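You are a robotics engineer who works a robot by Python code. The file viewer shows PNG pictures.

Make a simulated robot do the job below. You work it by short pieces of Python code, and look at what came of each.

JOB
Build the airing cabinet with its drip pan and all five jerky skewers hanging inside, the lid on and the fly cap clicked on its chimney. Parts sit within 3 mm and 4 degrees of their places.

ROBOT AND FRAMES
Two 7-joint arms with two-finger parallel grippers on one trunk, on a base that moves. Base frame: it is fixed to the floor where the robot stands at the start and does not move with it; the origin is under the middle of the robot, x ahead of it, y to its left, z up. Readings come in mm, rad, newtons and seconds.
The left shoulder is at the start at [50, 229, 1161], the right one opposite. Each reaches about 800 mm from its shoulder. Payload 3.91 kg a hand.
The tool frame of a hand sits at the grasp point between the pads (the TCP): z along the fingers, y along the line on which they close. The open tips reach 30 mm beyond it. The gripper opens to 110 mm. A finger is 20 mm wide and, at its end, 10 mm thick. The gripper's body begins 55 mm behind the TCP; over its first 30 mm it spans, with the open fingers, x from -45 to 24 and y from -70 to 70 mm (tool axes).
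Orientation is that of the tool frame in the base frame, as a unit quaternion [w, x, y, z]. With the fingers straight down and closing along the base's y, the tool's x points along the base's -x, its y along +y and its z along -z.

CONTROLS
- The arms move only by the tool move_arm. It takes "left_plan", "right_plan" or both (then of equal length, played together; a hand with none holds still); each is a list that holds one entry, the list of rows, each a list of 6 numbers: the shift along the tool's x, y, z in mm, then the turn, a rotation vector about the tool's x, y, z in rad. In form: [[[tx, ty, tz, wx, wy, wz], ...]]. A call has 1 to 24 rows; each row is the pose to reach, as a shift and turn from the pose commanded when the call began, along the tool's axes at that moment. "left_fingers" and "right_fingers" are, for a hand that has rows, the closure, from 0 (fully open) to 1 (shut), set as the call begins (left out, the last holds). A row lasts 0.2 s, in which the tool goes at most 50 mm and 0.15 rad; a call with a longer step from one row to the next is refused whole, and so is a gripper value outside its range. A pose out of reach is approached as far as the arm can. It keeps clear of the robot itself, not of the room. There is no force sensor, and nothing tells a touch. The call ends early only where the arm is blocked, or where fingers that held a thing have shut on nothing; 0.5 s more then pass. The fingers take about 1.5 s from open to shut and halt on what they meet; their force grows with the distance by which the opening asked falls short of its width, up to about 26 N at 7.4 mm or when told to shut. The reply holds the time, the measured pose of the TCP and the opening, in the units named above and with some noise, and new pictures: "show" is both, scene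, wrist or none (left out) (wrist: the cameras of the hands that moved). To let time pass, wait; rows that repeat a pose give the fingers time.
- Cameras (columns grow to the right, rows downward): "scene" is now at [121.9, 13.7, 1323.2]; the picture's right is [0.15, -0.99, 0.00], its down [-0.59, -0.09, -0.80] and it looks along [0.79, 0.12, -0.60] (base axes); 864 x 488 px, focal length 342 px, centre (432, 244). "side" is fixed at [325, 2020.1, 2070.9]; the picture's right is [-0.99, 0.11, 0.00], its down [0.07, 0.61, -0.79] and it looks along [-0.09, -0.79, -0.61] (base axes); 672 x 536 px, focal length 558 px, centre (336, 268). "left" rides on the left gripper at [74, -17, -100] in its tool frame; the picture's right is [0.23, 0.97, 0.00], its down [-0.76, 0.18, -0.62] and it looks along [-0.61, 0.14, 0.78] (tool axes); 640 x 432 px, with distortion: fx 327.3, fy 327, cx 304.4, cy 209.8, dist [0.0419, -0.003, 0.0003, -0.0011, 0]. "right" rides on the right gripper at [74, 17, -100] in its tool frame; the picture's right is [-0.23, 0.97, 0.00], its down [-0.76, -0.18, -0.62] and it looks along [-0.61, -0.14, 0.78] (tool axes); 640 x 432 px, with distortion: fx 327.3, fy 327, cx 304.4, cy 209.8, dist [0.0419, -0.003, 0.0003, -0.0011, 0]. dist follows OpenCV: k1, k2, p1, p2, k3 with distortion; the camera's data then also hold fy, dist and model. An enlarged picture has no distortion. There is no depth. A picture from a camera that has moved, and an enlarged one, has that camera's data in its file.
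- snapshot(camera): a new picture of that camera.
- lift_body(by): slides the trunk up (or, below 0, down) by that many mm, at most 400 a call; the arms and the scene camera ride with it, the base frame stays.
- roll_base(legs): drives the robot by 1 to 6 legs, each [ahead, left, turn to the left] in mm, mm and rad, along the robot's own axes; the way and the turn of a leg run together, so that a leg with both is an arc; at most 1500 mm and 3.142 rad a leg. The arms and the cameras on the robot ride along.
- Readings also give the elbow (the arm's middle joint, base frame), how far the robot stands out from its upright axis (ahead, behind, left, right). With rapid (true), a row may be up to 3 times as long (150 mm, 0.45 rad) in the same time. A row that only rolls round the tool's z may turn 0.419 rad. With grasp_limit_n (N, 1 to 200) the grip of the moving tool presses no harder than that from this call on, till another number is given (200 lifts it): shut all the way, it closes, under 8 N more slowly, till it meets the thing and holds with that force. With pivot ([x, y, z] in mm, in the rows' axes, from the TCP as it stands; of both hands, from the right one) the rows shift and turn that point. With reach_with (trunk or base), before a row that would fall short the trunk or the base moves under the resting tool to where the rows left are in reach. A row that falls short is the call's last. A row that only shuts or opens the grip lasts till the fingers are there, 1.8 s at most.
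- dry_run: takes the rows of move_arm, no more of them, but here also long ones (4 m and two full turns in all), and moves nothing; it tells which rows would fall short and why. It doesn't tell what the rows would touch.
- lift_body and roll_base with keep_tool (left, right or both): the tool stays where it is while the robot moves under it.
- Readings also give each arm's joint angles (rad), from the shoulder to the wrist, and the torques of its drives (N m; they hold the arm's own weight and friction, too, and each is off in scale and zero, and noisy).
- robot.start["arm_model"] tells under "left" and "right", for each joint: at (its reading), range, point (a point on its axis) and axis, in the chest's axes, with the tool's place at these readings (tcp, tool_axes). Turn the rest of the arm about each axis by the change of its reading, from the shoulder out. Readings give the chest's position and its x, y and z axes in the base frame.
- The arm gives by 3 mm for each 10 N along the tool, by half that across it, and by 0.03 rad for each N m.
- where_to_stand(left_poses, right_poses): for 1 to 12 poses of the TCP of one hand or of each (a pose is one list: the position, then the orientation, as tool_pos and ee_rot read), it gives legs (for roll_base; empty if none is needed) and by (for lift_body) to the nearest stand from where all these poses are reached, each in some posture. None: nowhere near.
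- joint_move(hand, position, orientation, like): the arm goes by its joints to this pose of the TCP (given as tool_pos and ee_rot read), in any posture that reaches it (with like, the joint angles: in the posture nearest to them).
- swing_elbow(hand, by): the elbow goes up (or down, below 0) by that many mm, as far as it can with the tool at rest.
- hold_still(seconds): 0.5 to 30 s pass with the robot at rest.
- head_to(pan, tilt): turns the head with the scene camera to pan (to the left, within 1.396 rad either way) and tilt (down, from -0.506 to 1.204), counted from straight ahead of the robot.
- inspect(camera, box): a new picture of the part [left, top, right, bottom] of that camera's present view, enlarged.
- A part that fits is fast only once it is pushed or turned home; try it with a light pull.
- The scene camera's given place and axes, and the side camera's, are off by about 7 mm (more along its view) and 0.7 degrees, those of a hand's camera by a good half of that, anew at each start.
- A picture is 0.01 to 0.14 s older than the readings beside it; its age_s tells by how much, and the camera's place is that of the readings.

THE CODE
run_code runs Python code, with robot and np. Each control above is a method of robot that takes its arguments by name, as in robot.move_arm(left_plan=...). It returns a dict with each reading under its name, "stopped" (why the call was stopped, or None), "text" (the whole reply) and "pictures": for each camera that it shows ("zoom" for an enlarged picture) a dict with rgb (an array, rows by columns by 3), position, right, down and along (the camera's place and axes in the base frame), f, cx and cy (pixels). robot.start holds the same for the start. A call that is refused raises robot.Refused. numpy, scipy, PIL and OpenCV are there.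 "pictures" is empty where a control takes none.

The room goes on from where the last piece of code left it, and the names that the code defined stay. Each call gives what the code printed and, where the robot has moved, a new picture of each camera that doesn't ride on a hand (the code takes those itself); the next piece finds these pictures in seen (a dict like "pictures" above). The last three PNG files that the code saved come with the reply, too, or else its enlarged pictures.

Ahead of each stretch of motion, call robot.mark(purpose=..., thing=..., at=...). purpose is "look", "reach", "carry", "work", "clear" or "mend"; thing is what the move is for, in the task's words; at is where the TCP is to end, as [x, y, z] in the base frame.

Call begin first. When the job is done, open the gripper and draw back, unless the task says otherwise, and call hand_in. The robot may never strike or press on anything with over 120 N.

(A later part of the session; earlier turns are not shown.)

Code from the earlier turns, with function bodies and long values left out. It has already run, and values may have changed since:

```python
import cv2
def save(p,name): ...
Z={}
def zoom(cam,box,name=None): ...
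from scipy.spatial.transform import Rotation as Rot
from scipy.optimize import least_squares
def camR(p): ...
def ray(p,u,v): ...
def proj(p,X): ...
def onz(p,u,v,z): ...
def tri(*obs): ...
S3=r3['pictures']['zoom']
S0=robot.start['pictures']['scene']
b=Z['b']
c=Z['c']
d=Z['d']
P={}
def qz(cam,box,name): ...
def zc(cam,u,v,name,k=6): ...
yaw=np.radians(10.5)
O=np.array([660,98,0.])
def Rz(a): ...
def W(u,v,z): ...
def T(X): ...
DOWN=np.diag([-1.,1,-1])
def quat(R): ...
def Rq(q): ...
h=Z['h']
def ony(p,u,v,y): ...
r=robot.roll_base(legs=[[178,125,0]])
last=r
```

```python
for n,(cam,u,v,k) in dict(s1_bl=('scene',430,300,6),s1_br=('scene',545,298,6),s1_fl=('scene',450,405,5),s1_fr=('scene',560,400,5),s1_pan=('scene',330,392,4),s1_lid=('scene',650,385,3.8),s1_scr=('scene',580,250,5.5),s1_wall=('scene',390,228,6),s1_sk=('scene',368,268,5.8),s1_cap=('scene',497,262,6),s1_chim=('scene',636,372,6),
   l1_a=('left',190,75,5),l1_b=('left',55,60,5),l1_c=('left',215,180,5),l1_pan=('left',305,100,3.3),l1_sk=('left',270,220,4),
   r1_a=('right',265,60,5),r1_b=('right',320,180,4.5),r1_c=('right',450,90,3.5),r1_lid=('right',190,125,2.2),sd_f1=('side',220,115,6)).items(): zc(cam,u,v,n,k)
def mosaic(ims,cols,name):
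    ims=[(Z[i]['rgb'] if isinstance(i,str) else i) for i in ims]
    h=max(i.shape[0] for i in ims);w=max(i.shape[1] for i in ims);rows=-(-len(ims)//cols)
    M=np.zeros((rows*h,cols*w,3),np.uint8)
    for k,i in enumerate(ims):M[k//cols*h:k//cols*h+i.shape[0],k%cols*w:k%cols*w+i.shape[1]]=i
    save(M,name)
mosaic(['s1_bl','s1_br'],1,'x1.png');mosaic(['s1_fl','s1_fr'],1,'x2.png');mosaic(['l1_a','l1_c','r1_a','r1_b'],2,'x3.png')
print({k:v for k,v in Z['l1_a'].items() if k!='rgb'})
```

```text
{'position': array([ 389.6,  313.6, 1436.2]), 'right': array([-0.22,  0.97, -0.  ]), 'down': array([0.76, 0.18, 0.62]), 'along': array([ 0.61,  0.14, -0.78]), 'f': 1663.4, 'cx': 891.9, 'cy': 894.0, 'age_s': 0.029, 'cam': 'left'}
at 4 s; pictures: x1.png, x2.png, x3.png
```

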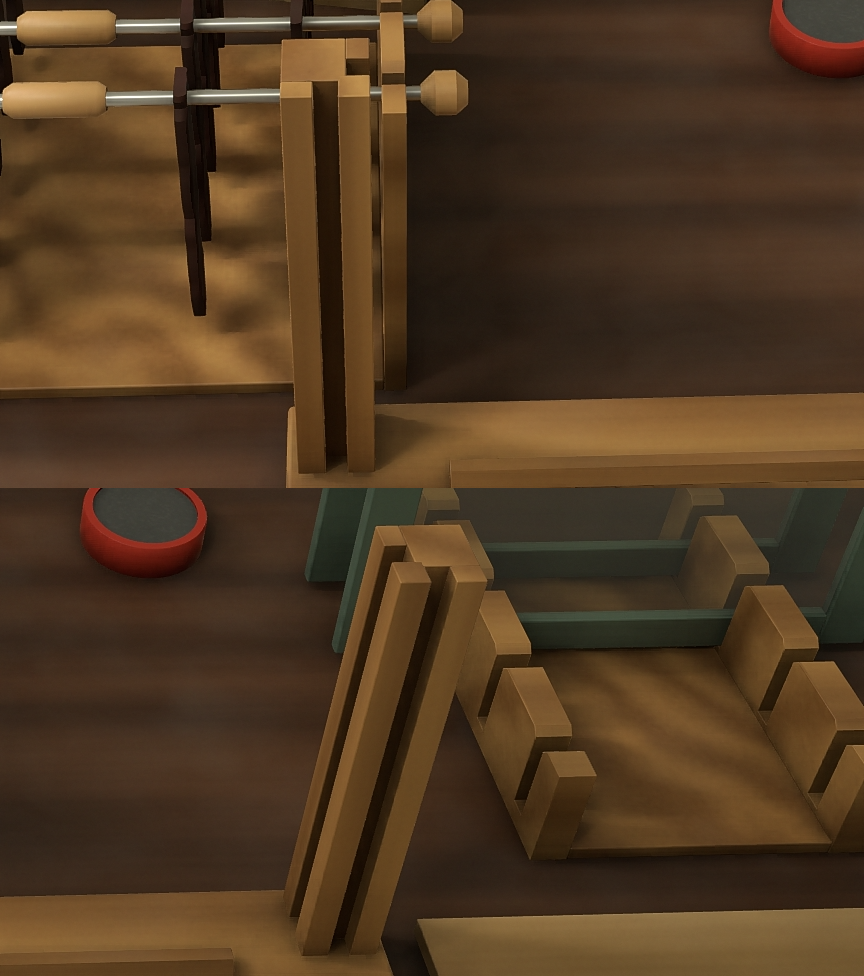

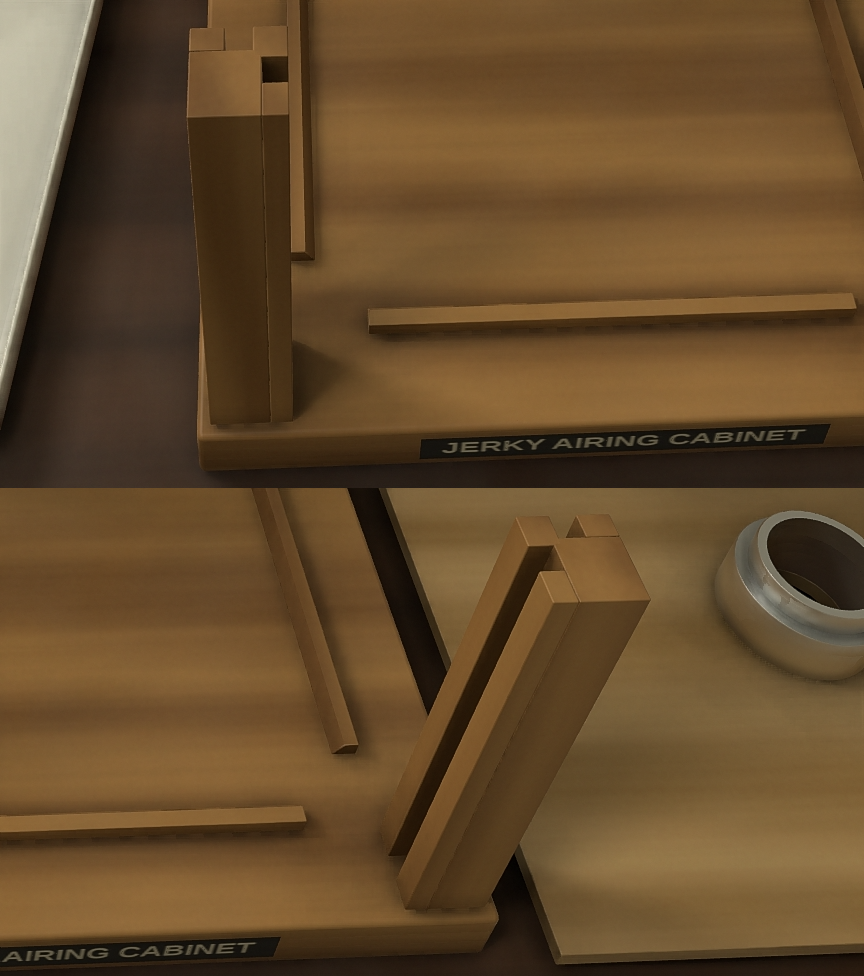

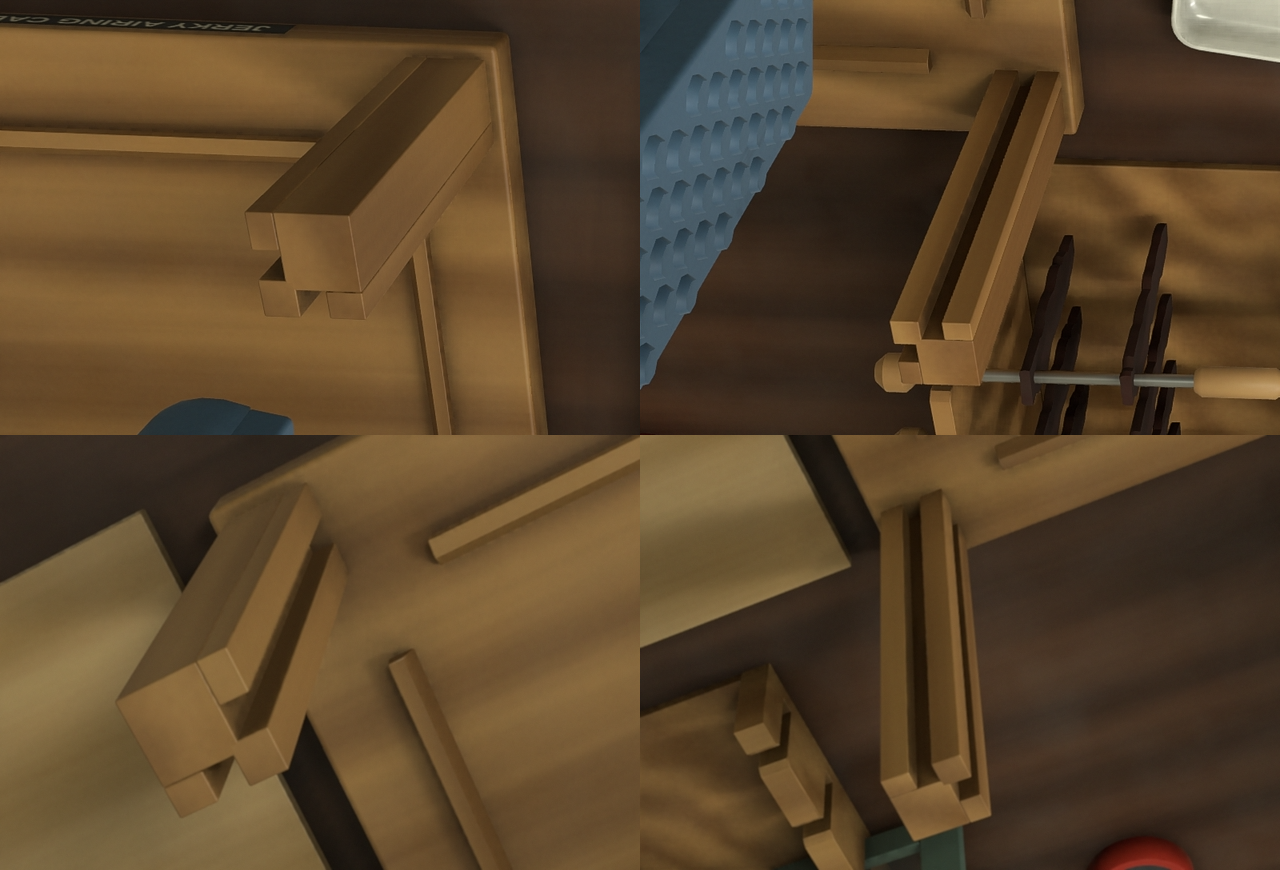

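```python
for n in 'abc':Z[n]['cam']='scene'
for n in 'dehi':Z[n]['cam']='side'
Z['j']['cam']='scene';Z['f']['cam']='left';Z['g']['cam']='right';Z['S3']=S3;S3['cam']='side'
def vkey(p):
    return 'v_side' if p['cam']=='side' else 'v_%s_%s'%(p['cam'],'_'.join('%.1f'%x for x in p['position']))
PAR={'m_'+c:np.zeros(6) for c in('scene','side','left','right')}
PRI={'m_scene':(np.zeros(6),np.array([5,5,8,9,9,9.])),'m_side':(np.zeros(6),np.array([5,5,10,9,9,9.])),'m_left':(np.zeros(6),np.array([3,3,4,5,5,5.])),'m_right':(np.zeros(6),np.array([3,3,4,5,5,5.]))}
VS=np.array([.6,.6,.6,1.5,1.5,1.5])
def rv(w):return cv2.Rodrigues(np.asarray(w,float))[0]
def cal(p,P=None):
    if isinstance(p,str):p=Z[p]
    P=P or PAR
    if 'R0' not in p:p['R0']=camR(p)
    m=P['m_'+p['cam']]+P.get(vkey(p),0);R=p['R0']@rv(m[3:]*1e-3)
    q=dict(p);q['position']=p['position']+p['R0']@m[:3];q['right'],q['down'],q['along']=R.T;q['R']=R;return q
def pj(q,X):
    c=(np.atleast_2d(X)-q['position'])@q['R'];return c[:,:2]/c[:,2:]*q['f']+[q['cx'],q['cy']]
PAR['cab']=np.array([660,98,1027,10.5]);PAR['dim']=np.array([109,128,26,8,7,165.])
def C2W(X,P=None):
    c=(P or PAR)['cab'];a=np.radians(c[3]);R=np.array([[np.cos(a),-np.sin(a),0],[np.sin(a),np.cos(a),0],[0,0,1]]);return np.asarray(X,float)@R.T+c[:3]
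def W2C(X):
    c=PAR['cab'];return (np.asarray(X,float)-c[:3])@Rz(np.radians(c[3]))
def postpt(P,su,sv,ij,top):
    A,B,s,g,dg,H=P['dim'];o={'0':0,'a':(s-g)/2,'b':(s+g)/2,'c':s-dg,'s':s}
    return [su*(A-o[ij[0]]),sv*(B-o[ij[1]]),0 if top else -H]
def solve(obs,free,verbose=True,loss='soft_l1'):
    # obs: (pic, fn(P)->pts, data, sigma, kind)
    free=list(free)
    for o in obs:
        if o[0] is None:continue
        k=vkey(Z[o[0]])
        if k not in free and k!='v_side':
            free.append(k);PAR.setdefault(k,np.zeros(6));PRI.setdefault(k,(np.zeros(6),VS))
    sz=np.cumsum([0]+[len(PAR[k]) for k in free])
    def unp(x):
        P=dict(PAR)
        for i,k in enumerate(free):P[k]=x[sz[i]:sz[i+1]]
        return P
    def parts(P):
        out=[];cc={}
        for pic,fn,dat,sg,kind in obs:
            if kind=='f':out.append(np.ravel(fn(P))/sg);continue
            if pic not in cc:cc[pic]=cal(pic,P)
            uv=pj(cc[pic],np.reshape(fn(P),(-1,3)))
            if kind=='p':out.append((uv-dat).ravel()/sg)
            else:
                idx,pts=dat;a_=uv[0::2][idx];d_=uv[1::2][idx]-a_;d_/=np.linalg.norm(d_,axis=1)[:,None]
                out.append(((pts-a_)[:,0]*d_[:,1]-(pts-a_)[:,1]*d_[:,0])/sg)
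        return out
    def res(x):
        P=unp(x);r=np.concatenate(parts(P));r=np.sign(r)*np.sqrt(2*np.log1p(r*r/2)) if loss else r
        return np.concatenate([r]+[(P[k]-PRI[k][0])/PRI[k][1] for k in free if k in PRI])
    s=least_squares(res,np.concatenate([PAR[k] for k in free]),x_scale='jac',max_nfev=40)
    P=unp(s.x);PAR.update(P);cov=np.linalg.pinv(s.jac.T@s.jac);sd=np.sqrt(np.diag(cov))
    if verbose:
        for i,k in enumerate(free):
            if verbose>1 or not k.startswith('v_'):print(k,PAR[k],'+-',sd[sz[i]:sz[i+1]])
        print('med|res| px',' '.join('%s:%.1f(%d)'%(o[0],np.median(abs(r*o[3])),len(r)) for o,r in zip(obs,parts(PAR)) if len(r)))
    return s
picks={
's1_bl':[(1,1,'00',1,282,40),(1,1,'s0',1,281,97),(1,1,'sa',1,312,96),(1,1,'sb',1,339,96),(1,1,'ss',1,370,95),(1,1,'0s',1,368,38),(1,1,'s0',0,299,473),(1,1,'ss',0,374,471)],
's1_br':[(1,-1,'00',1,462,36),(1,-1,'0s',1,376,38),(1,-1,'ss',1,399,96),(1,-1,'s0',1,488,94),(1,-1,'sa',1,456,95),(1,-1,'sb',1,430,95),(1,-1,'ss',0,302,467),(1,-1,'s0',0,378,465)],
's1_fl':[(-1,1,'00',1,187,117),(-1,1,'0s',1,289,114),(-1,1,'s0',1,190,28),(-1,1,'ss',1,287,26),(-1,1,'sa',1,224,28),(-1,1,'sb',1,253,27),(-1,1,'0c',1,261,115),(-1,1,'00',0,211,424),(-1,1,'0s',0,293,421)],
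's1_fr':[(-1,-1,'00',1,650,112),(-1,-1,'0s',1,552,115),(-1,-1,'0c',1,579,114),(-1,-1,'ss',1,516,29),(-1,-1,'s0',1,609,26),(-1,-1,'0s',0,406,421),(-1,-1,'00',0,486,418)],
'l1_a':[(-1,1,'00',1,349,215),(-1,1,'0s',1,246,211),(-1,1,'ss',1,264,316),(-1,1,'s0',1,367,319),(-1,1,'00',0,484,59),(-1,1,'0s',0,408,56)],
'l1_c':[(1,1,'ss',1,251,321),(1,1,'s0',1,332,323),(1,1,'00',1,341,386),(1,1,'ss',0,356,71),(1,1,'s0',0,420,72)],
'r1_a':[(-1,-1,'00',1,117,267),(-1,-1,'0s',1,224,211),(-1,-1,'ss',1,286,333),(-1,-1,'s0',1,181,382),(-1,-1,'0s',0,303,48)],
'r1_b':[(1,-1,'s0',1,242,348),(1,-1,'00',1,274,406),(1,-1,'0s',1,351,380),(1,-1,'ss',1,321,318),(1,-1,'ss',0,302,55)],
's0_pl':[(1,1,'s0',1,260,81),(1,1,'ss',1,340,80),(1,1,'00',1,268,48),(1,1,'0s',1,345,47),(1,1,'s0',0,310,483),(1,1,'ss',0,379,481),(-1,1,'00',1,163,412),(-1,1,'0s',1,266,410),(-1,1,'s0',1,179,358),(-1,1,'ss',1,275,357)],
's0_pr':[(1,-1,'0s',1,406,43),(1,-1,'00',1,481,43),(1,-1,'s0',1,492,76),(1,-1,'ss',1,414,77),(1,-1,'ss',0,376,475),(1,-1,'s0',0,444,474),(-1,-1,'00',1,619,401),(-1,-1,'0s',1,520,402),(-1,-1,'ss',1,505,349),(-1,-1,'s0',1,599,348)],
'e':[(-1,1,'00',1,467,211),(1,1,'00',1,136,264),(1,-1,'00',1,118,86),(-1,-1,'00',1,421,46),(-1,1,'00',0,495,421),(1,1,'00',0,183,470)]}
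obs0=[(n,(lambda P,L=L:C2W([postpt(P,*l[:4]) for l in L],P)),np.array([l[4:] for l in L],float),1.5,'p') for n,L in picks.items()]
MS=['m_scene','m_side','m_left','m_right']
solve(obs0,MS+['cab','dim'],0,loss=None);s=solve(obs0,MS+['cab','dim'],2)
```

```text
m_scene [ 3.92  0.32  2.99  4.06  5.48 -8.93] +- [2.24 2.24 2.71 1.52 2.37 1.91]
m_side [ 1.09  1.75 -0.94 -5.51 -2.27 -5.13] +- [4.55 4.58 7.62 2.35 2.35 3.49]
m_left [-1.83  1.17 -4.13  0.41 -7.29  3.59] +- [2.11 2.09 2.66 2.1  2.56 2.79]
m_right [ 2.68 -1.61  1.72 -0.89  5.65  1.97] +- [2.17 2.1  2.69 2.32 2.81 2.76]
cab [ 671.04   97.16 1015.85   10.52] +- [2.55 2.19 2.8  0.15]
dim [110.72 130.53  25.72   7.7    6.94 168.73] +- [0.42 0.46 0.13 0.36 0.29 0.66]
v_scene_299.3_139.3_1413.1 [ 0.03  0.07  0.03 -0.14  0.14  0.02] +- [0.54 0.54 0.53 1.17 1.18 1.15]
v_left_389.6_313.6_1436.2 [-0.07  0.05 -0.09  0.04 -0.66  0.32] +- [0.59 0.59 0.6  1.44 1.45 1.45]
v_right_508.5_45.3_1367.3 [ 0.11 -0.06  0.04 -0.08  0.51  0.18] +- [0.59 0.59 0.6  1.45 1.45 1.45]
v_scene_121.9_13.7_1323.2 [ 0.03 -0.06 -0.01  0.26  0.01 -0.26] +- [0.54 0.55 0.53 1.17 1.18 1.16]
med|res| px s1_bl:0.5(16) s1_br:0.8(16) s1_fl:0.3(18) s1_fr:0.4(14) l1_a:0.4(12) l1_c:0.2(10) r1_a:0.9(10) r1_b:0.6(10) s0_pl:0.3(20) s0_pr:0.4(20) e:0.5(12)
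at 4 s; pictures: none, as the robot has not moved
```

```python
for n,(cam,u,v,k) in dict(l1_f1=('left',140,170,3.2),l1_f2=('left',460,230,3.2),r1_f1=('right',130,235,3.2),r1_f2=('right',480,175,3.2),s1_rf1=('scene',535,190,6),s1_rf2=('scene',690,202,6),s1_lf1=('scene',230,175,6),s1_lf2=('scene',70,160,6)).items(): zc(cam,u,v,n,k)
def pose(r,h):return np.array(r[h+'_tool_pos'],float),Rq(r[h+'_ee_rot'])
def draw(n,segs,col=(255,0,0),im=None,pts=None):
    q=cal(n);im=Z[n]['rgb'].copy() if im is None else im
    for s_ in segs:
        uv=(pj(q,np.array(s_))-.5)*16
        if np.abs(uv).max()>1e6:continue
        cv2.polylines(im,[uv.round().astype(np.int32)],False,col,1,cv2.LINE_AA,4)
    return im
def fingsegs(p,R,gap):
    return [[p+R@np.array([x,s*gap/2,z]) for x,z in((-10,-40),(-10,30),(10,30),(10,-40))] for s in(1,-1)]
rA=last
fl=fingsegs(*pose(rA,'left'),110);fr=fingsegs(*pose(rA,'right'),110)
mosaic([draw('l1_f1',fl),draw('l1_f2',fl),draw('r1_f1',fr),draw('r1_f2',fr)],2,'x1.png')
mosaic([draw('s1_rf1',fr),draw('s1_rf2',fr)],1,'x2.png')
mosaic([draw('s1_lf1',fl),draw('s1_lf2',fl),draw('sd_f1',fl+fr)],1,'x3.png')
```

```text
at 4 s; pictures: x1.png, x2.png, x3.png
```

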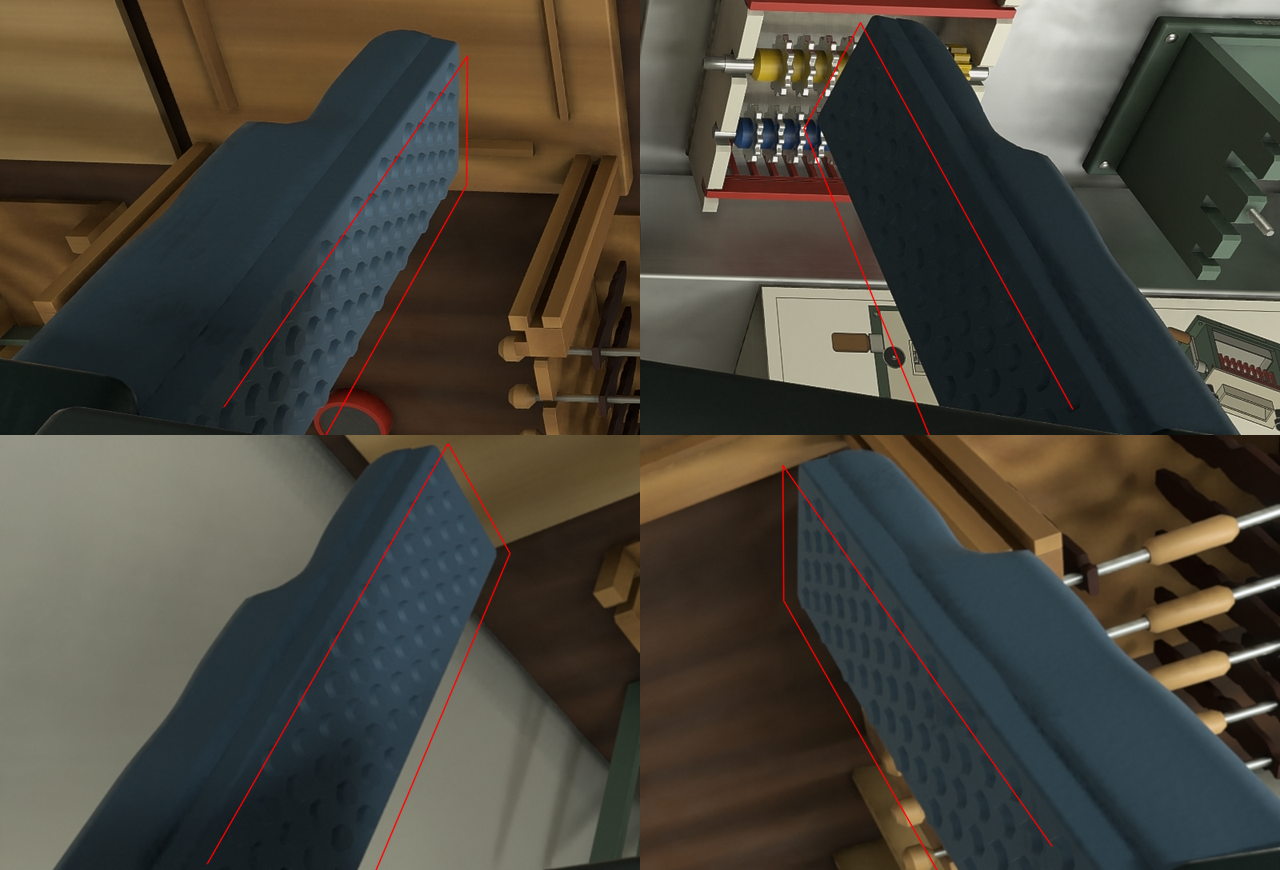

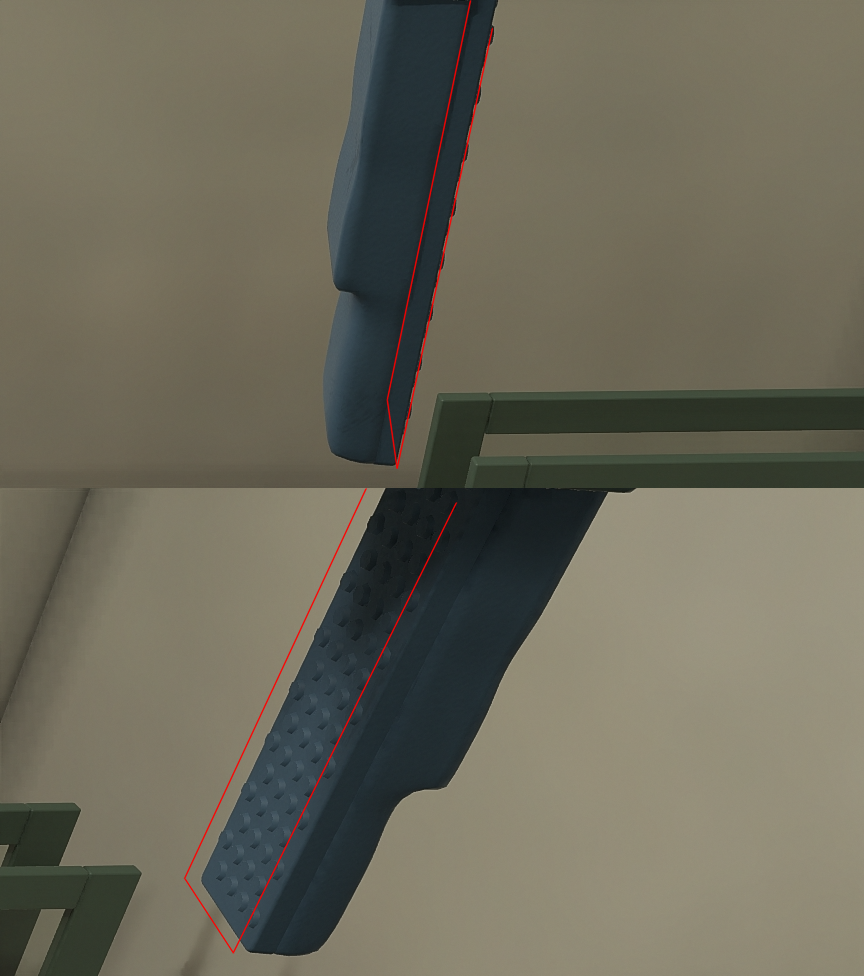

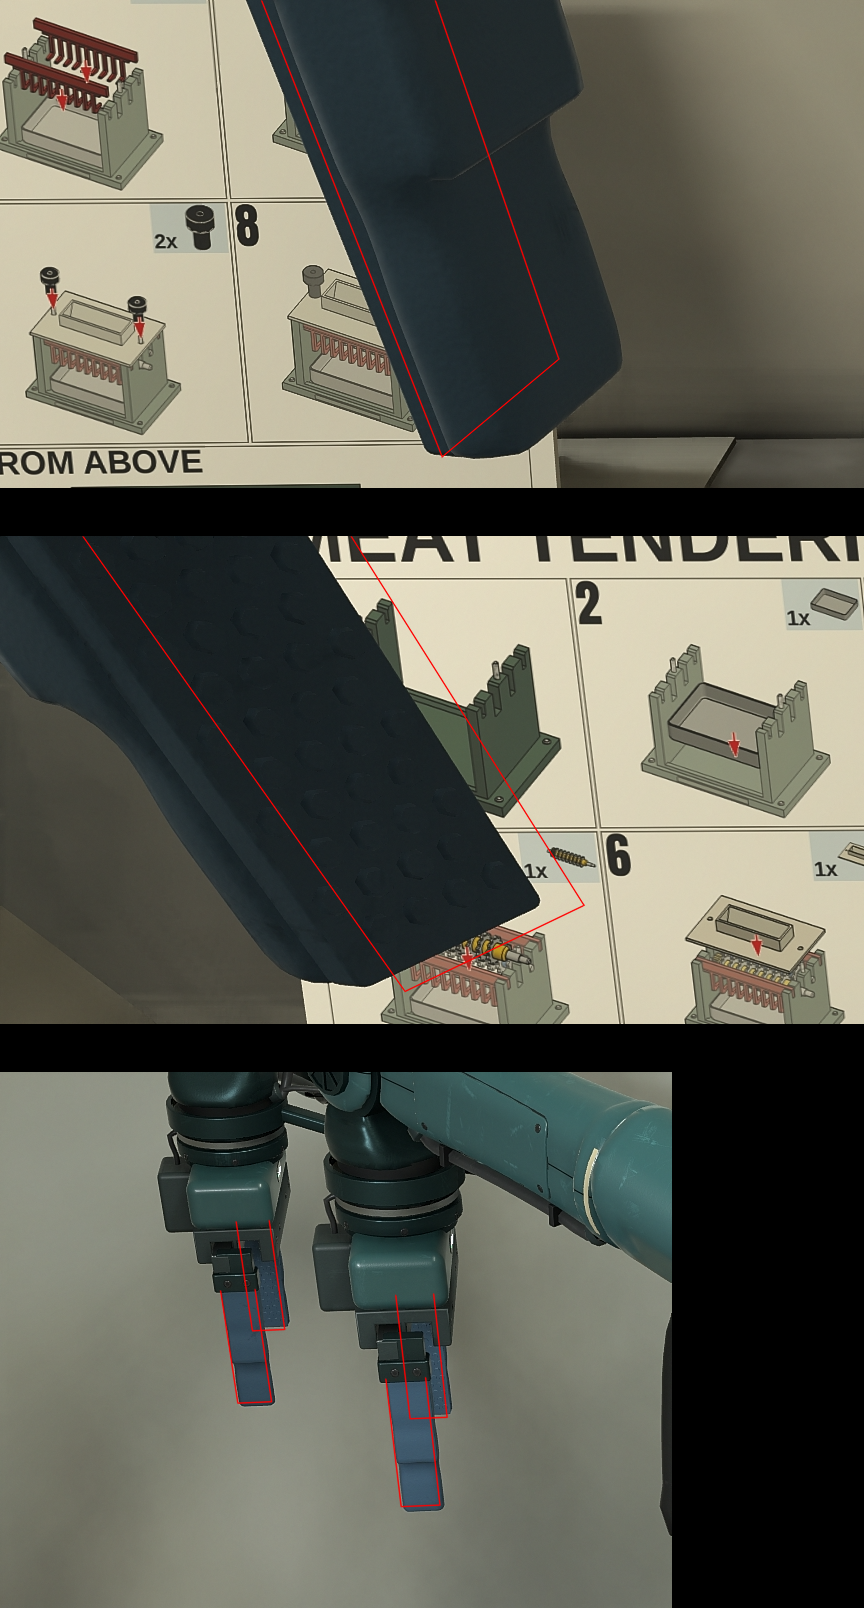

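```python
zc('scene',650,75,'t1',3);zc('side',225,85,'t2',6)
mosaic(['t1'],1,'x1.png');mosaic(['t2'],1,'x2.png')
PAR['fing']=np.array([10,1.0,30]);PRI['fing']=(np.array([9.7,1.0,30]),np.array([.4,.7,.4]))
CAMT={}
for h_,sg in(('left',1),('right',-1)):
    # nominal mount, averaged from the readings
    Rs=[];ts=[]
    for r_,p_ in((robot.start,robot.start['pictures'][h_]),(rA,Z[h_[0]+'1_a'])):
        pp,RR=pose(r_,h_);Rs.append(RR.T@camR(p_));ts.append(RR.T@(p_['position']-pp))
    print(h_,ts,[x.T.round(4).tolist() for x in Rs])
AM=robot.start['arm_model']
def fk(h,q,full=False):
    m=AM[h];R=np.eye(3);t=np.zeros(3);pts=[];axs=[]
    for i in range(7):
        ax=np.array(m['axis'][i]);ax=ax/np.linalg.norm(ax);pt=np.array(m['point'][i]);pts.append(R@pt+t);axs.append(R@ax)
        Ri=rv(ax*(q[i]-m['at'][i]));t=t+R@(pt-Ri@pt);R=R@Ri
    out=R@np.array(m['tcp'])+t,R@np.array(m['tool_axes']).T
    return out+(np.array(pts),np.array(axs)) if full else out
for r_ in(robot.start,rA):
    for h_ in('left','right'):
        p_,R_=fk(h_,r_[h_+'_joint angles']);print(h_,np.array(r_['chest axes']).T@p_+r_['chest position'],r_[h_+'_tool_pos'])
```

```text
left [array([  75.04,  -19.95, -100.76]), array([ 75.44, -16.4 , -99.85])] [[[0.2245, 0.9745, -0.0003], [-0.7627, 0.1755, -0.6225], [-0.6066, 0.14, 0.7826]], [[0.2279, 0.9737, 0.0015], [-0.7638, 0.1798, -0.6199], [-0.6038, 0.1401, 0.7847]]]
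right [array([  73.7 ,   17.5 , -100.95]), array([ 74.17,  16.9 , -99.85])] [[[-0.2288, 0.9735, 0.0002], [-0.7619, -0.179, -0.6225], [-0.6059, -0.1426, 0.7826]], [[-0.2273, 0.9738, -0.0006], [-0.7602, -0.1779, -0.6249], [-0.6087, -0.1416, 0.7807]]]
left [ 287.84  204.96 1247.27] [287.6, 206.5, 1246.9]
right [ 406.71  -96.9  1178.26] [405.0, -97.4, 1177.0]
left [ 464.24  329.01 1337.72] [465.3, 329.7, 1336.5]
right [ 581.54   27.12 1268.5 ] [582.4, 28.1, 1267.3]
at 4 s; pictures: x1.png, x2.png
```

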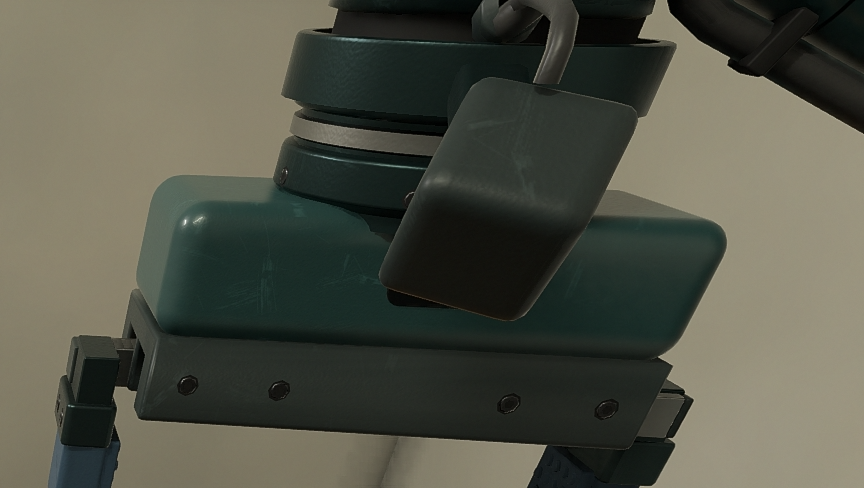

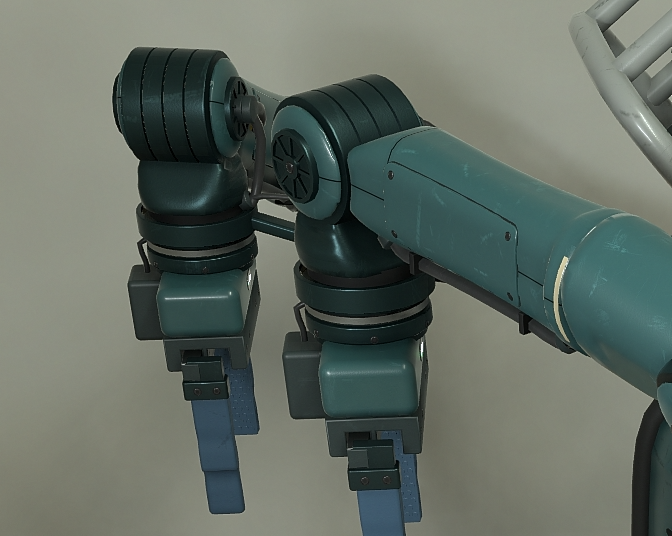

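```python
def vkey(p):
    return 'v_side' if p['cam']=='side' or p.get('tool') else 'v_%s_%s'%(p['cam'],'_'.join('%.1f'%x for x in p['position']))
for h_,sg in(('left',1),('right',-1)):
    rt=np.array([sg*.2275,.9738,0]);al=np.array([-.6062,sg*.1416,.7826])
    CAMT[h_]=dict(position=np.array([74.2,-sg*17.3,-100.2]),right=rt,along=al,down=np.cross(al,rt))
def toolpic(n):
    p=dict(Z[n]);p.pop('R0',None);p.update(CAMT[p['cam']]);p['tool']=1;Z[n+'T']=p;return n+'T'
def fpt(P,sx,sy,gap=110):f=P['fing'];return np.array([sx*f[0],sy*(gap/2+f[1]),f[2]])
obsF=[]
for n,sy,uv in(('l1_f1',-1,[(459,42),(458,172)]),('l1_f2',1,[(233,14),(177,123)]),('r1_f1',-1,[(435,9),(497,118)]),('r1_f2',1,[(159,28),(158,163)])):
    obsF.append((toolpic(n),lambda P,sy=sy:[fpt(P,1,sy),fpt(P,-1,sy)],np.array(uv,float),2.5,'p'))
HP={}
def handpar(name,p,R,sp=.5,sr=1.5):
    HP[name]=(np.array(p,float),R);PAR[name]=np.zeros(6);PRI[name]=(np.zeros(6),np.array([sp]*3+[sr]*3))
def H2W(P,name,X):
    p,R=HP[name];d=P[name];return np.asarray(X,float)@(rv(d[3:]*1e-3)@R).T+p+d[:3]
handpar('hlA',[464.6,329.8,1336.9],Rz(-.003)@DOWN);handpar('hrA',[582.5,28.2,1267.4],Rz(-.003)@DOWN)
for n,hn,L in(('s1_rf2','hrA',[(-1,-1,201,392),(1,-1,248,464)]),('s1_rf1','hrA',[(1,1,396,466)]),('s1_lf2','hlA',[(-1,1,542,367),(1,1,370,452)]),('s1_lf1','hlA',[(1,-1,427,453)]),('sd_f1','hlA',[(1,-1,452,342)]),('sd_f1','hrA',[(1,-1,289,254)])):
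    obsF.append((n,lambda P,hn=hn,L=L:H2W(P,hn,[fpt(P,l[0],l[1]) for l in L]),np.array([l[2:] for l in L],float),1.5 if n[1]=='d' else 3,'p'))
s=solve(obs0+obsF,MS+['cab','dim','fing','hlA','hrA'],2,loss=None)
mosaic(['s1_pan','s1_lid'],1,'x1.png');mosaic(['s1_wall','s1_scr'],1,'x2.png');mosaic(['l1_pan','sd_b','r1_c','sd_c'],2,'x3.png')
```

```text
m_scene [  4.92   0.3    5.04   3.76   3.74 -10.16] +- [0.79 0.75 0.83 1.42 1.61 1.39]
m_side [ 0.84  3.48 -2.21 -5.46 -2.75 -6.62] +- [3.79 3.81 6.   1.94 1.81 1.97]
m_left [-1.58  0.93 -2.39  0.5  -6.64  1.43] +- [0.41 0.44 0.74 2.   2.08 1.79]
m_right [ 2.21 -1.57  4.78 -1.4   8.28 -0.15] +- [0.42 0.44 0.7  2.12 2.29 1.78]
cab [ 673.2    97.41 1014.09   10.66] +- [0.8  0.44 0.98 0.08]
dim [110.81 130.64  25.74   7.7    6.96 168.96] +- [0.26 0.28 0.1  0.35 0.29 0.47]
fing [ 9.7   0.83 29.95] +- [0.11 0.2  0.39]
hlA [-0.09  0.15 -0.28 -0.31 -0.07  0.24] +- [0.42 0.46 0.39 1.39 1.49 1.43]
hrA [-0.15 -0.16 -0.05  0.03  0.05 -0.05] +- [0.44 0.43 0.39 1.45 1.5  1.48]
v_scene_299.3_139.3_1413.1 [-0.05  0.05  0.14 -0.12 -0.15 -0.  ] +- [0.51 0.52 0.51 1.15 1.15 1.14]
v_left_389.6_313.6_1436.2 [-0.26  0.3   0.04 -0.3  -0.8   0.09] +- [0.51 0.51 0.52 1.39 1.38 1.36]
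v_right_508.5_45.3_1367.3 [ 0.24  0.21 -0.32 -0.29  0.78  0.37] +- [0.48 0.49 0.51 1.39 1.38 1.36]
v_scene_121.9_13.7_1323.2 [ 0.12 -0.04 -0.11  0.23  0.26 -0.28] +- [0.52 0.52 0.51 1.15 1.15 1.14]
med|res| px s1_bl:0.4(16) s1_br:0.8(16) s1_fl:0.3(18) s1_fr:0.4(14) l1_a:0.4(12) l1_c:0.4(10) r1_a:0.9(10) r1_b:0.8(10) s0_pl:0.5(20) s0_pr:0.5(20) e:0.8(12) l1_f1T:0.5(4) l1_f2T:1.4(4) r1_f1T:0.5(4) r1_f2T:0.8(4) s1_rf2:0.6(4) s1_rf1:0.7(2) s1_lf2:2.4(4) s1_lf1:0.8(2) sd_f1:0.5(2) sd_f1:0.5(2)
at 4 s; pictures: x1.png, x2.png, x3.png
```

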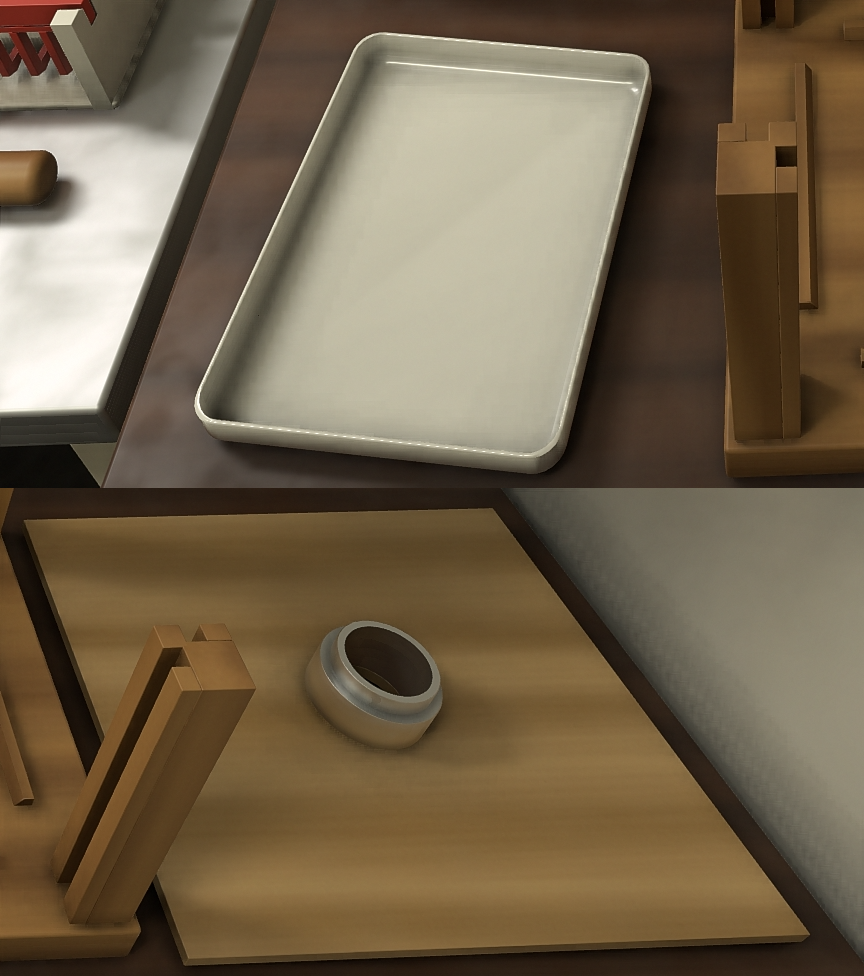

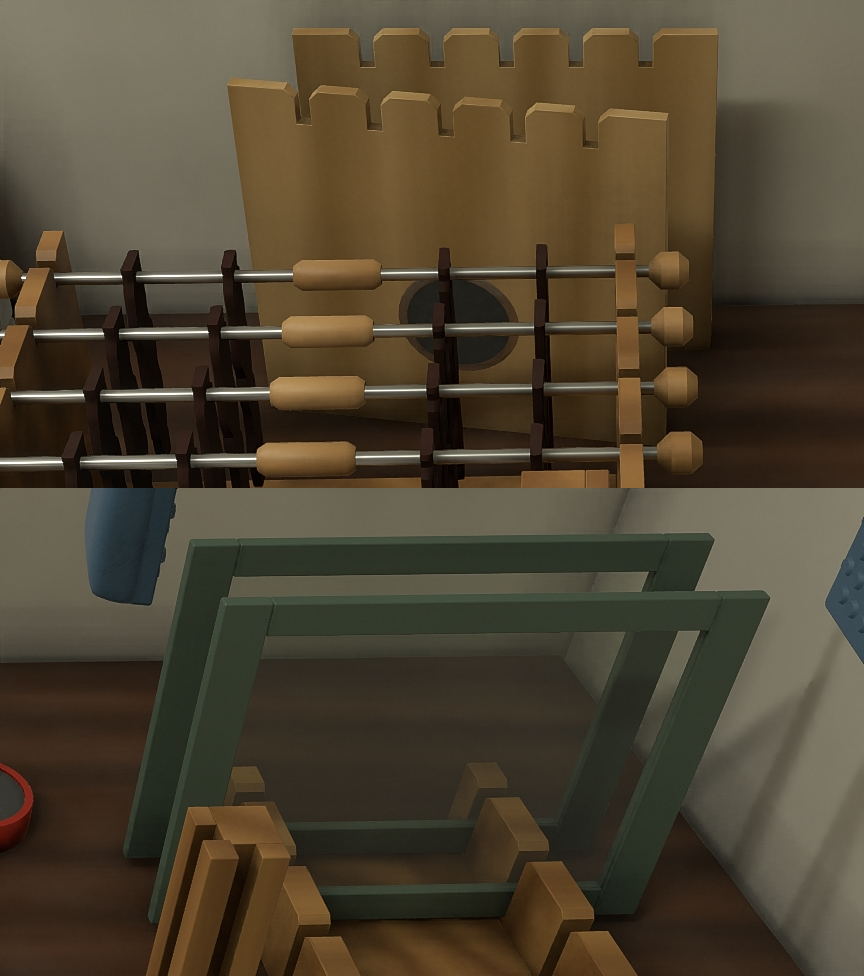

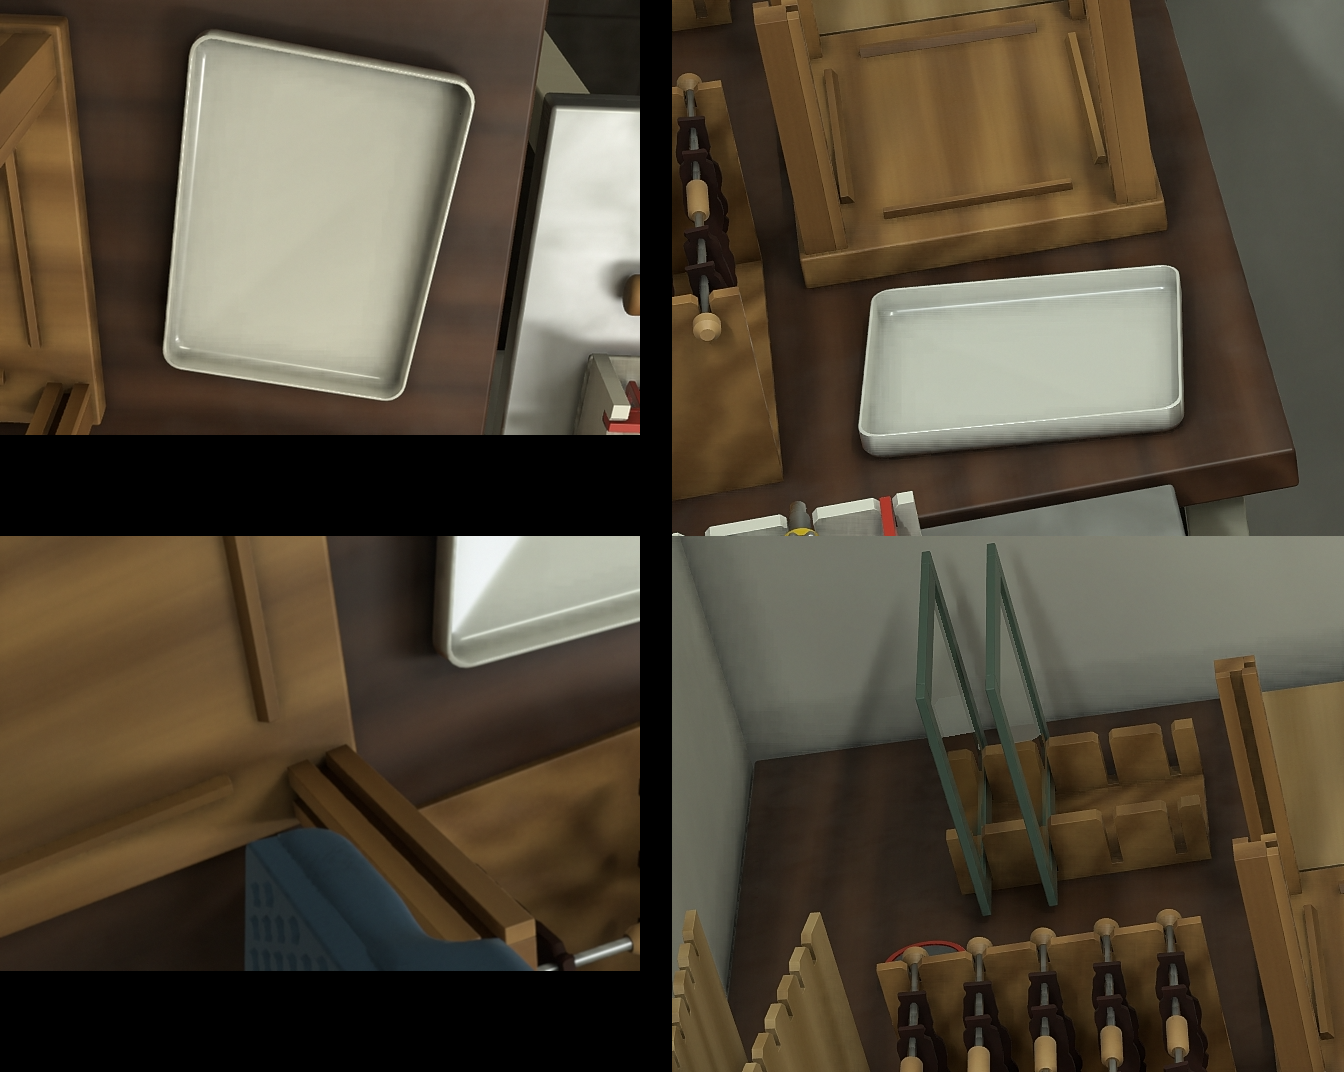

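```python
from scipy.ndimage import map_coordinates,gaussian_filter
def edges(n,fn,rng=5,step=10,minst=2.5,sg=1.0,trim=.08,show=None,half=3):
    # fn(P)-> segments (N,2,3); look for image edges near their projections
    q=cal(n);im=Z[n].setdefault('g',gaussian_filter(Z[n]['rgb'].astype(np.float32),(.7,.7,0)));H,Wd=im.shape[:2]
    uv=pj(q,np.reshape(fn(PAR),(-1,3))).reshape(-1,2,2);idx=[];pts=[];offs=np.arange(-rng-1,rng+1.01,.25)
    for i,(a_,b_) in enumerate(uv):
        L=np.linalg.norm(b_-a_)
        if L<4:continue
        t=(b_-a_)/L;nn=np.array([-t[1],t[0]]);k=max(1,int(L*(1-2*trim)/step))
        for s_ in trim+(np.arange(k)+.5)/k*(1-2*trim):
            c_=a_+s_*(b_-a_)
            if not(rng+3<c_[0]<Wd-rng-3 and rng+3<c_[1]<H-rng-3):continue
            G=c_+offs[:,None,None]*nn+np.arange(-half,half+1)[None,:,None]*t-.5
            pr=np.stack([map_coordinates(im[...,ch],[G[...,1],G[...,0]],order=1,mode='nearest').mean(1) for ch in range(3)],1)
            g=np.linalg.norm(pr[6:]-pr[:-6],axis=1)/1.5;o=offs[3:-3];j=np.argmax(g)
            if g[j]<minst or j in(0,len(g)-1):continue
            idx.append(i);pts.append(c_+o[j]*nn)
    return (n,fn,(np.array(idx,int),np.array(pts).reshape(-1,2)),sg,'l')
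def drawobs(obs,n,lines=True):
    im=Z[n]['rgb'].copy()
    for o in obs:
        if o[0]!=n or o[4]!='l':continue
        if lines:im=draw(n,o[1](PAR),im=im)
        for p_ in o[2][1]:cv2.circle(im,(int(p_[0]),int(p_[1])),1,(0,255,255),-1)
    return im
def tc(*L):
    X,e_=tri(*[(cal(n),u,v) for n,u,v in L]);return W2C(X),e_
def oc(n,u,v,z):return W2C(onz(cal(n),u,v,PAR['cab'][2]+z))
print('base bottom',tc(('s1_fl',202,470),('sd_b',494,229),('s0_pan',790,472)))
print('table corner',tc(('sd_b',621,449),('f',628,82)))
print('cleat F',oc('s1_fl',369,333,-169),oc('s1_fl',369,310,-164),oc('s1_fl',369,326,-164),oc('s1_fr',303,319,-164))
print('cleat L',tc(('s1_fl',291,252),('sd_b',400,181)),oc('s1_fl',314,260,-169),oc('s1_fr',333,265,-169),oc('s1_fr',356,265,-169))
for u,v in((400,34),(620,52),(352,52),(198,392),(215,422),(530,457),(645,90),(560,435)):print(oc('s1_pan',u,v,-172))
for nm,L in dict(w1L=[('s1_wall',228,84),('j',187,79),('i',253,260)],w1R=[('s1_wall',667,121),('j',583,101),('i',327,78)],w2L=[('s1_wall',292,35),('j',250,44),('i',176,250)],w2R=[('s1_wall',718,35),('j',641,47),('i',204,75)],
  w1B=[('j',601,438),('s0_pl',479,195)],w2B=[('s1_wall',710,349),('j',653,372)],
  s1L=[('s1_scr',225,118),('c',313,94),('sd_c',324,152)],s1R=[('s1_scr',770,110),('c',671,93),('sd_c',323,8)],s2L=[('s1_scr',194,57),('c',301,67),('sd_c',254,163)],s2R=[('s1_scr',715,52),('c',644,66),('sd_c',259,16)],s1BL=[('s1_scr',152,435),('sd_c',386,370)],s2BL=[('s1_scr',127,370),('sd_c',319,378)]).items():
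    if nm!='w1B':print(nm,tc(*L))
```

```text
base bottom (array([-113.92,  133.75, -192.9 ]), [0.4, 0.5, 0.2])
table corner (array([-152.08,  380.39, -194.58]), [1.0, 1.0])
cleat F [ -84.68   79.77 -169.  ] [ -79.73   79.61 -164.  ] [ -84.86   79.88 -164.  ] [ -79.96  -79.85 -164.  ]
cleat L (array([ -60.03,  104.73, -163.45]), [0.2, 0.2]) [ -59.93   97.   -169.  ] [ -59.58  -96.91 -169.  ] [ -59.84 -104.77 -169.  ]
[  89.56  303.33 -172.  ]
[  75.14  191.87 -172.  ]
[  79.33  324.7  -172.  ]
[ -83.85  345.91 -172.  ]
[ -95.68  335.41 -172.  ]
[-112.98  209.82 -172.  ]
[  52.52  177.79 -172.  ]
[-105.28  199.23 -172.  ]
w1L (array([389.51, 259.9 , -26.72]), [1.6, 1.2, 2.8])
w1R (array([355.14,  79.2 , -24.46]), [0.3, 0.9, 0.6])
w2L (array([431.05, 238.59, -25.7 ]), [1.2, 2.1, 2.9])
w2R (array([426.18,  55.27, -24.22]), [0.1, 0.6, 0.6])
w2B (array([ 426.39,   55.39, -192.92]), [0.2, 0.2])
s1L (array([ 251.78, -163.15,  -16.05]), [0.1, 0.3, 0.4])
s1R (array([ 252.7 , -384.57,  -16.59]), [0.4, 0.3, 0.6])
s2L (array([ 296.35, -163.26,  -16.34]), [0.9, 0.6, 1.4])
s2R (array([ 295.87, -383.81,  -16.09]), [0.6, 0.5, 0.9])
s1BL (array([ 248.79, -163.7 , -185.72]), [0.9, 0.9])
s2BL (array([ 292.5 , -163.76, -184.92]), [0.3, 0.3])
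at 4 s; pictures: none, as the robot has not moved
```

```python
def OB(P,name,X):
    o=P[name];R=rv([0,0,np.radians(o[3])])@rv(np.radians([o[4],o[5],0]));return C2W(np.asarray(X,float)@R.T+o[:3],P)
PAR['pan']=np.array([-11,261.5,-193,-7.3,0,0.]);PRI['pan']=(PAR['pan'].copy(),np.array([10,10,.4,5,.01,.01]));PAR['pand']=np.array([95,75,21.,0])
def panseg(P,codes):
    a,b,h,sl=P['pand'];out=[]
    for c_ in codes:
        z,k=(h,0) if c_[1]=='t' else (1,sl)
        if c_[0] in'fn':s_=1 if c_[0]=='f' else -1;out.append([[s_*(a-k),-b+14,z],[s_*(a-k),b-14,z]])
        else:s_=1 if c_[0]=='l' else -1;out.append([[-a+14,s_*(b-k),z],[a-14,s_*(b-k),z]])
    return OB(P,'pan',out)
for rng in(6,3):
    ob=[edges(n,lambda P,c_=c_:panseg(P,c_),rng,20) for n,c_ in(('s1_pan',['ft','lt','nb']),('s0_pan',['ft','lt','nb']),('l1_pan',['ft','rt','lt']),('sd_b',['ft','rt','nt','lb']))]
    solve(ob+obs0+obsF,['pan','pand'],rng==3)
mosaic([drawobs(ob,n) for n in('s1_pan','s0_pan','l1_pan','sd_b')],2,'x1.png')
# panels: local x = normal, y = along, z up from bottom edge
def panelsegs(P,name,dn,n,which):
    t,w,h=P[dn];o=PAR[name];R=rv([0,0,np.radians(o[3])])@rv(np.radians([o[4],o[5],0]));cp=(W2C(CP[n])-o[:3])@R;sx=np.sign(cp[0]);out=[]
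    for c_ in which:
        if c_[0]=='T':  # top silhouette (far face)
            for y0,y1 in c_[1:]:out.append([[-sx*t/2,y0*w/2,h],[-sx*t/2,y1*w/2,h]])
        elif c_[0]=='t':
            for y0,y1 in c_[1:]:out.append([[sx*t/2,y0*w/2,h],[sx*t/2,y1*w/2,h]])
        elif c_[0]=='B':
            for y0,y1 in c_[1:]:out.append([[sx*t/2,y0*w/2,0],[sx*t/2,y1*w/2,0]])
        else:
            sy=1 if c_[0] in'Ll' else -1;x=-sx if sy*cp[1]>w/2 else sx
            if c_[0] in'lr':x=sx
            for z0,z1 in c_[1:]:out.append([[x*t/2,sy*w/2,z0*h],[x*t/2,sy*w/2,z1*h]])
    return OB(P,name,out)
CP={}
def pedges(n,name,dn,which,rng=5,step=12,**k):
    CP[n]=cal(n)['position'];return edges(n,lambda P:panelsegs(P,name,dn,n,which),rng,step,**k)
PAR['wd']=np.array([6,182.,168]);PAR['sd']=np.array([6,221.5,168]);PRI['wd']=(PAR['wd'].copy(),np.array([.3,3,3]));PRI['sd']=(PAR['sd'].copy(),np.array([.3,3,3]))
for nm,v in dict(w1=[374.5,168.5,-193,-10.5],w2=[431,146.5,-193,-1.3],s1=[254,-274,-185,0],s2=[298,-274,-185,0]).items():
    PAR[nm]=np.array(v+[0,0.]);PRI[nm]=(PAR[nm].copy(),np.array([5,5,.4 if nm[0]=='w' else 2,3,.01,.01 if nm[0]=='w' else 1]))
tw=[(-.97,-.78),(.78,.97),(-.56,-.44),(.44,.56),(-.22,-.1),(.1,.22)]
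for rng in(7,3):
    obP=[pedges('s1_wall','w1','wd',[('T',*tw),('L',(.55,1)),('R',(.6,1))],rng),pedges('s1_wall','w2','wd',[('T',*tw),('L',(.88,1)),('R',(0,1))],rng),
     pedges('j','w1','wd',[('T',*tw),('L',(.6,1)),('R',(.65,1))],rng),pedges('j','w2','wd',[('T',*tw),('L',(.9,1)),('R',(0,1)),('B',(-1,-.75))],rng),
     pedges('i','w1','wd',[('T',*tw),('L',(.4,1)),('R',(.3,1))],rng),pedges('i','w2','wd',[('T',*tw),('R',(.5,1))],rng),
     pedges('s1_scr','s1','sd',[('T',(-1,1)),('L',(0,.3)),('R',(0,1))],rng,25),pedges('s1_scr','s2','sd',[('T',(-1,1)),('L',(0,1)),('R',(.85,1))],rng,25),
     pedges('c','s1','sd',[('T',(-1,-.3),(.35,.8)),('R',(0,1))],rng,25),pedges('c','s2','sd',[('T',(-1,-.4),(.2,1)),('L',(.6,1))],rng,25),
     pedges('sd_c','s1','sd',[('T',(-1,1)),('l',(0,.5)),('L',(0,1)),('R',(.3,1))],rng,25),pedges('sd_c','s2','sd',[('T',(-1,1)),('l',(0,.5)),('L',(0,1)),('R',(.3,1))],rng,25)]
    solve(obP+obs0+obsF,['w1','w2','s1','s2','wd','sd'],rng==3)
mosaic([drawobs(obP,n) for n in('s1_wall','j','i')],2,'x2.png');mosaic([drawobs(obP,n) for n in('s1_scr','c','sd_c')],2,'x3.png')
```

```text
pan [ -10.94  261.97 -193.     -7.67    0.     -0.  ] +- [9.91 1.34 0.4  0.09 0.01 0.01]
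pand [95.97 74.9  18.73  4.13] +- [10.    0.13  0.46  0.62]
med|res| px s1_pan:0.1(24) s0_pan:0.0(28) l1_pan:0.2(32) sd_b:0.2(27) s1_bl:0.4(16) s1_br:0.8(16) s1_fl:0.3(18) s1_fr:0.4(14) l1_a:0.6(12) l1_c:0.7(10) r1_a:0.9(10) r1_b:0.7(10) s0_pl:0.3(20) s0_pr:0.4(20) e:0.8(12) l1_f1T:0.5(4) l1_f2T:1.4(4) r1_f1T:0.5(4) r1_f2T:0.8(4) s1_rf2:0.6(4) s1_rf1:0.5(2) s1_lf2:2.4(4) s1_lf1:0.7(2) sd_f1:0.5(2) sd_f1:0.5(2)
w1 [ 373.09  169.31 -191.96  -10.39   -0.      0.  ] +- [0.13 0.19 0.29 0.09 0.01 0.01]
w2 [ 430.25  145.73 -193.64   -1.17   -0.     -0.  ] +- [0.26 0.23 0.29 0.19 0.01 0.01]
s1 [ 251.39 -273.95 -184.77    0.02    0.      1.24] +- [0.37 0.29 1.29 0.09 0.01 0.16]
s2 [ 295.27 -273.95 -184.8    -0.04    0.      1.28] +- [0.41 0.3  1.29 0.1  0.01 0.2 ]
wd [  5.89 180.97 168.11] +- [0.24 0.2  0.34]
sd [  5.85 221.17 168.92] +- [0.22 0.34 1.29]
med|res| px s1_wall:0.0(27) s1_wall:0.3(23) j:0.5(26) j:0.6(34) i:0.1(26) i:0.4(14) s1_scr:0.2(32) s1_scr:0.1(28) c:0.3(14) c:0.2(9) sd_c:0.2(17) sd_c:0.2(19) s1_bl:0.4(16) s1_br:0.9(16) s1_fl:0.3(18) s1_fr:0.2(14) l1_a:0.4(12) l1_c:0.4(10) r1_a:0.9(10) r1_b:0.7(10) s0_pl:0.4(20) s0_pr:0.5(20) e:0.8(12) l1_f1T:0.5(4) l1_f2T:1.4(4) r1_f1T:0.5(4) r1_f2T:0.8(4) s1_rf2:0.5(4) s1_rf1:0.7(2) s1_lf2:1.8(4) s1_lf1:1.4(2) sd_f1:0.5(2) sd_f1:0.5(2)
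at 4 s; pictures: x1.png, x2.png, x3.png
```

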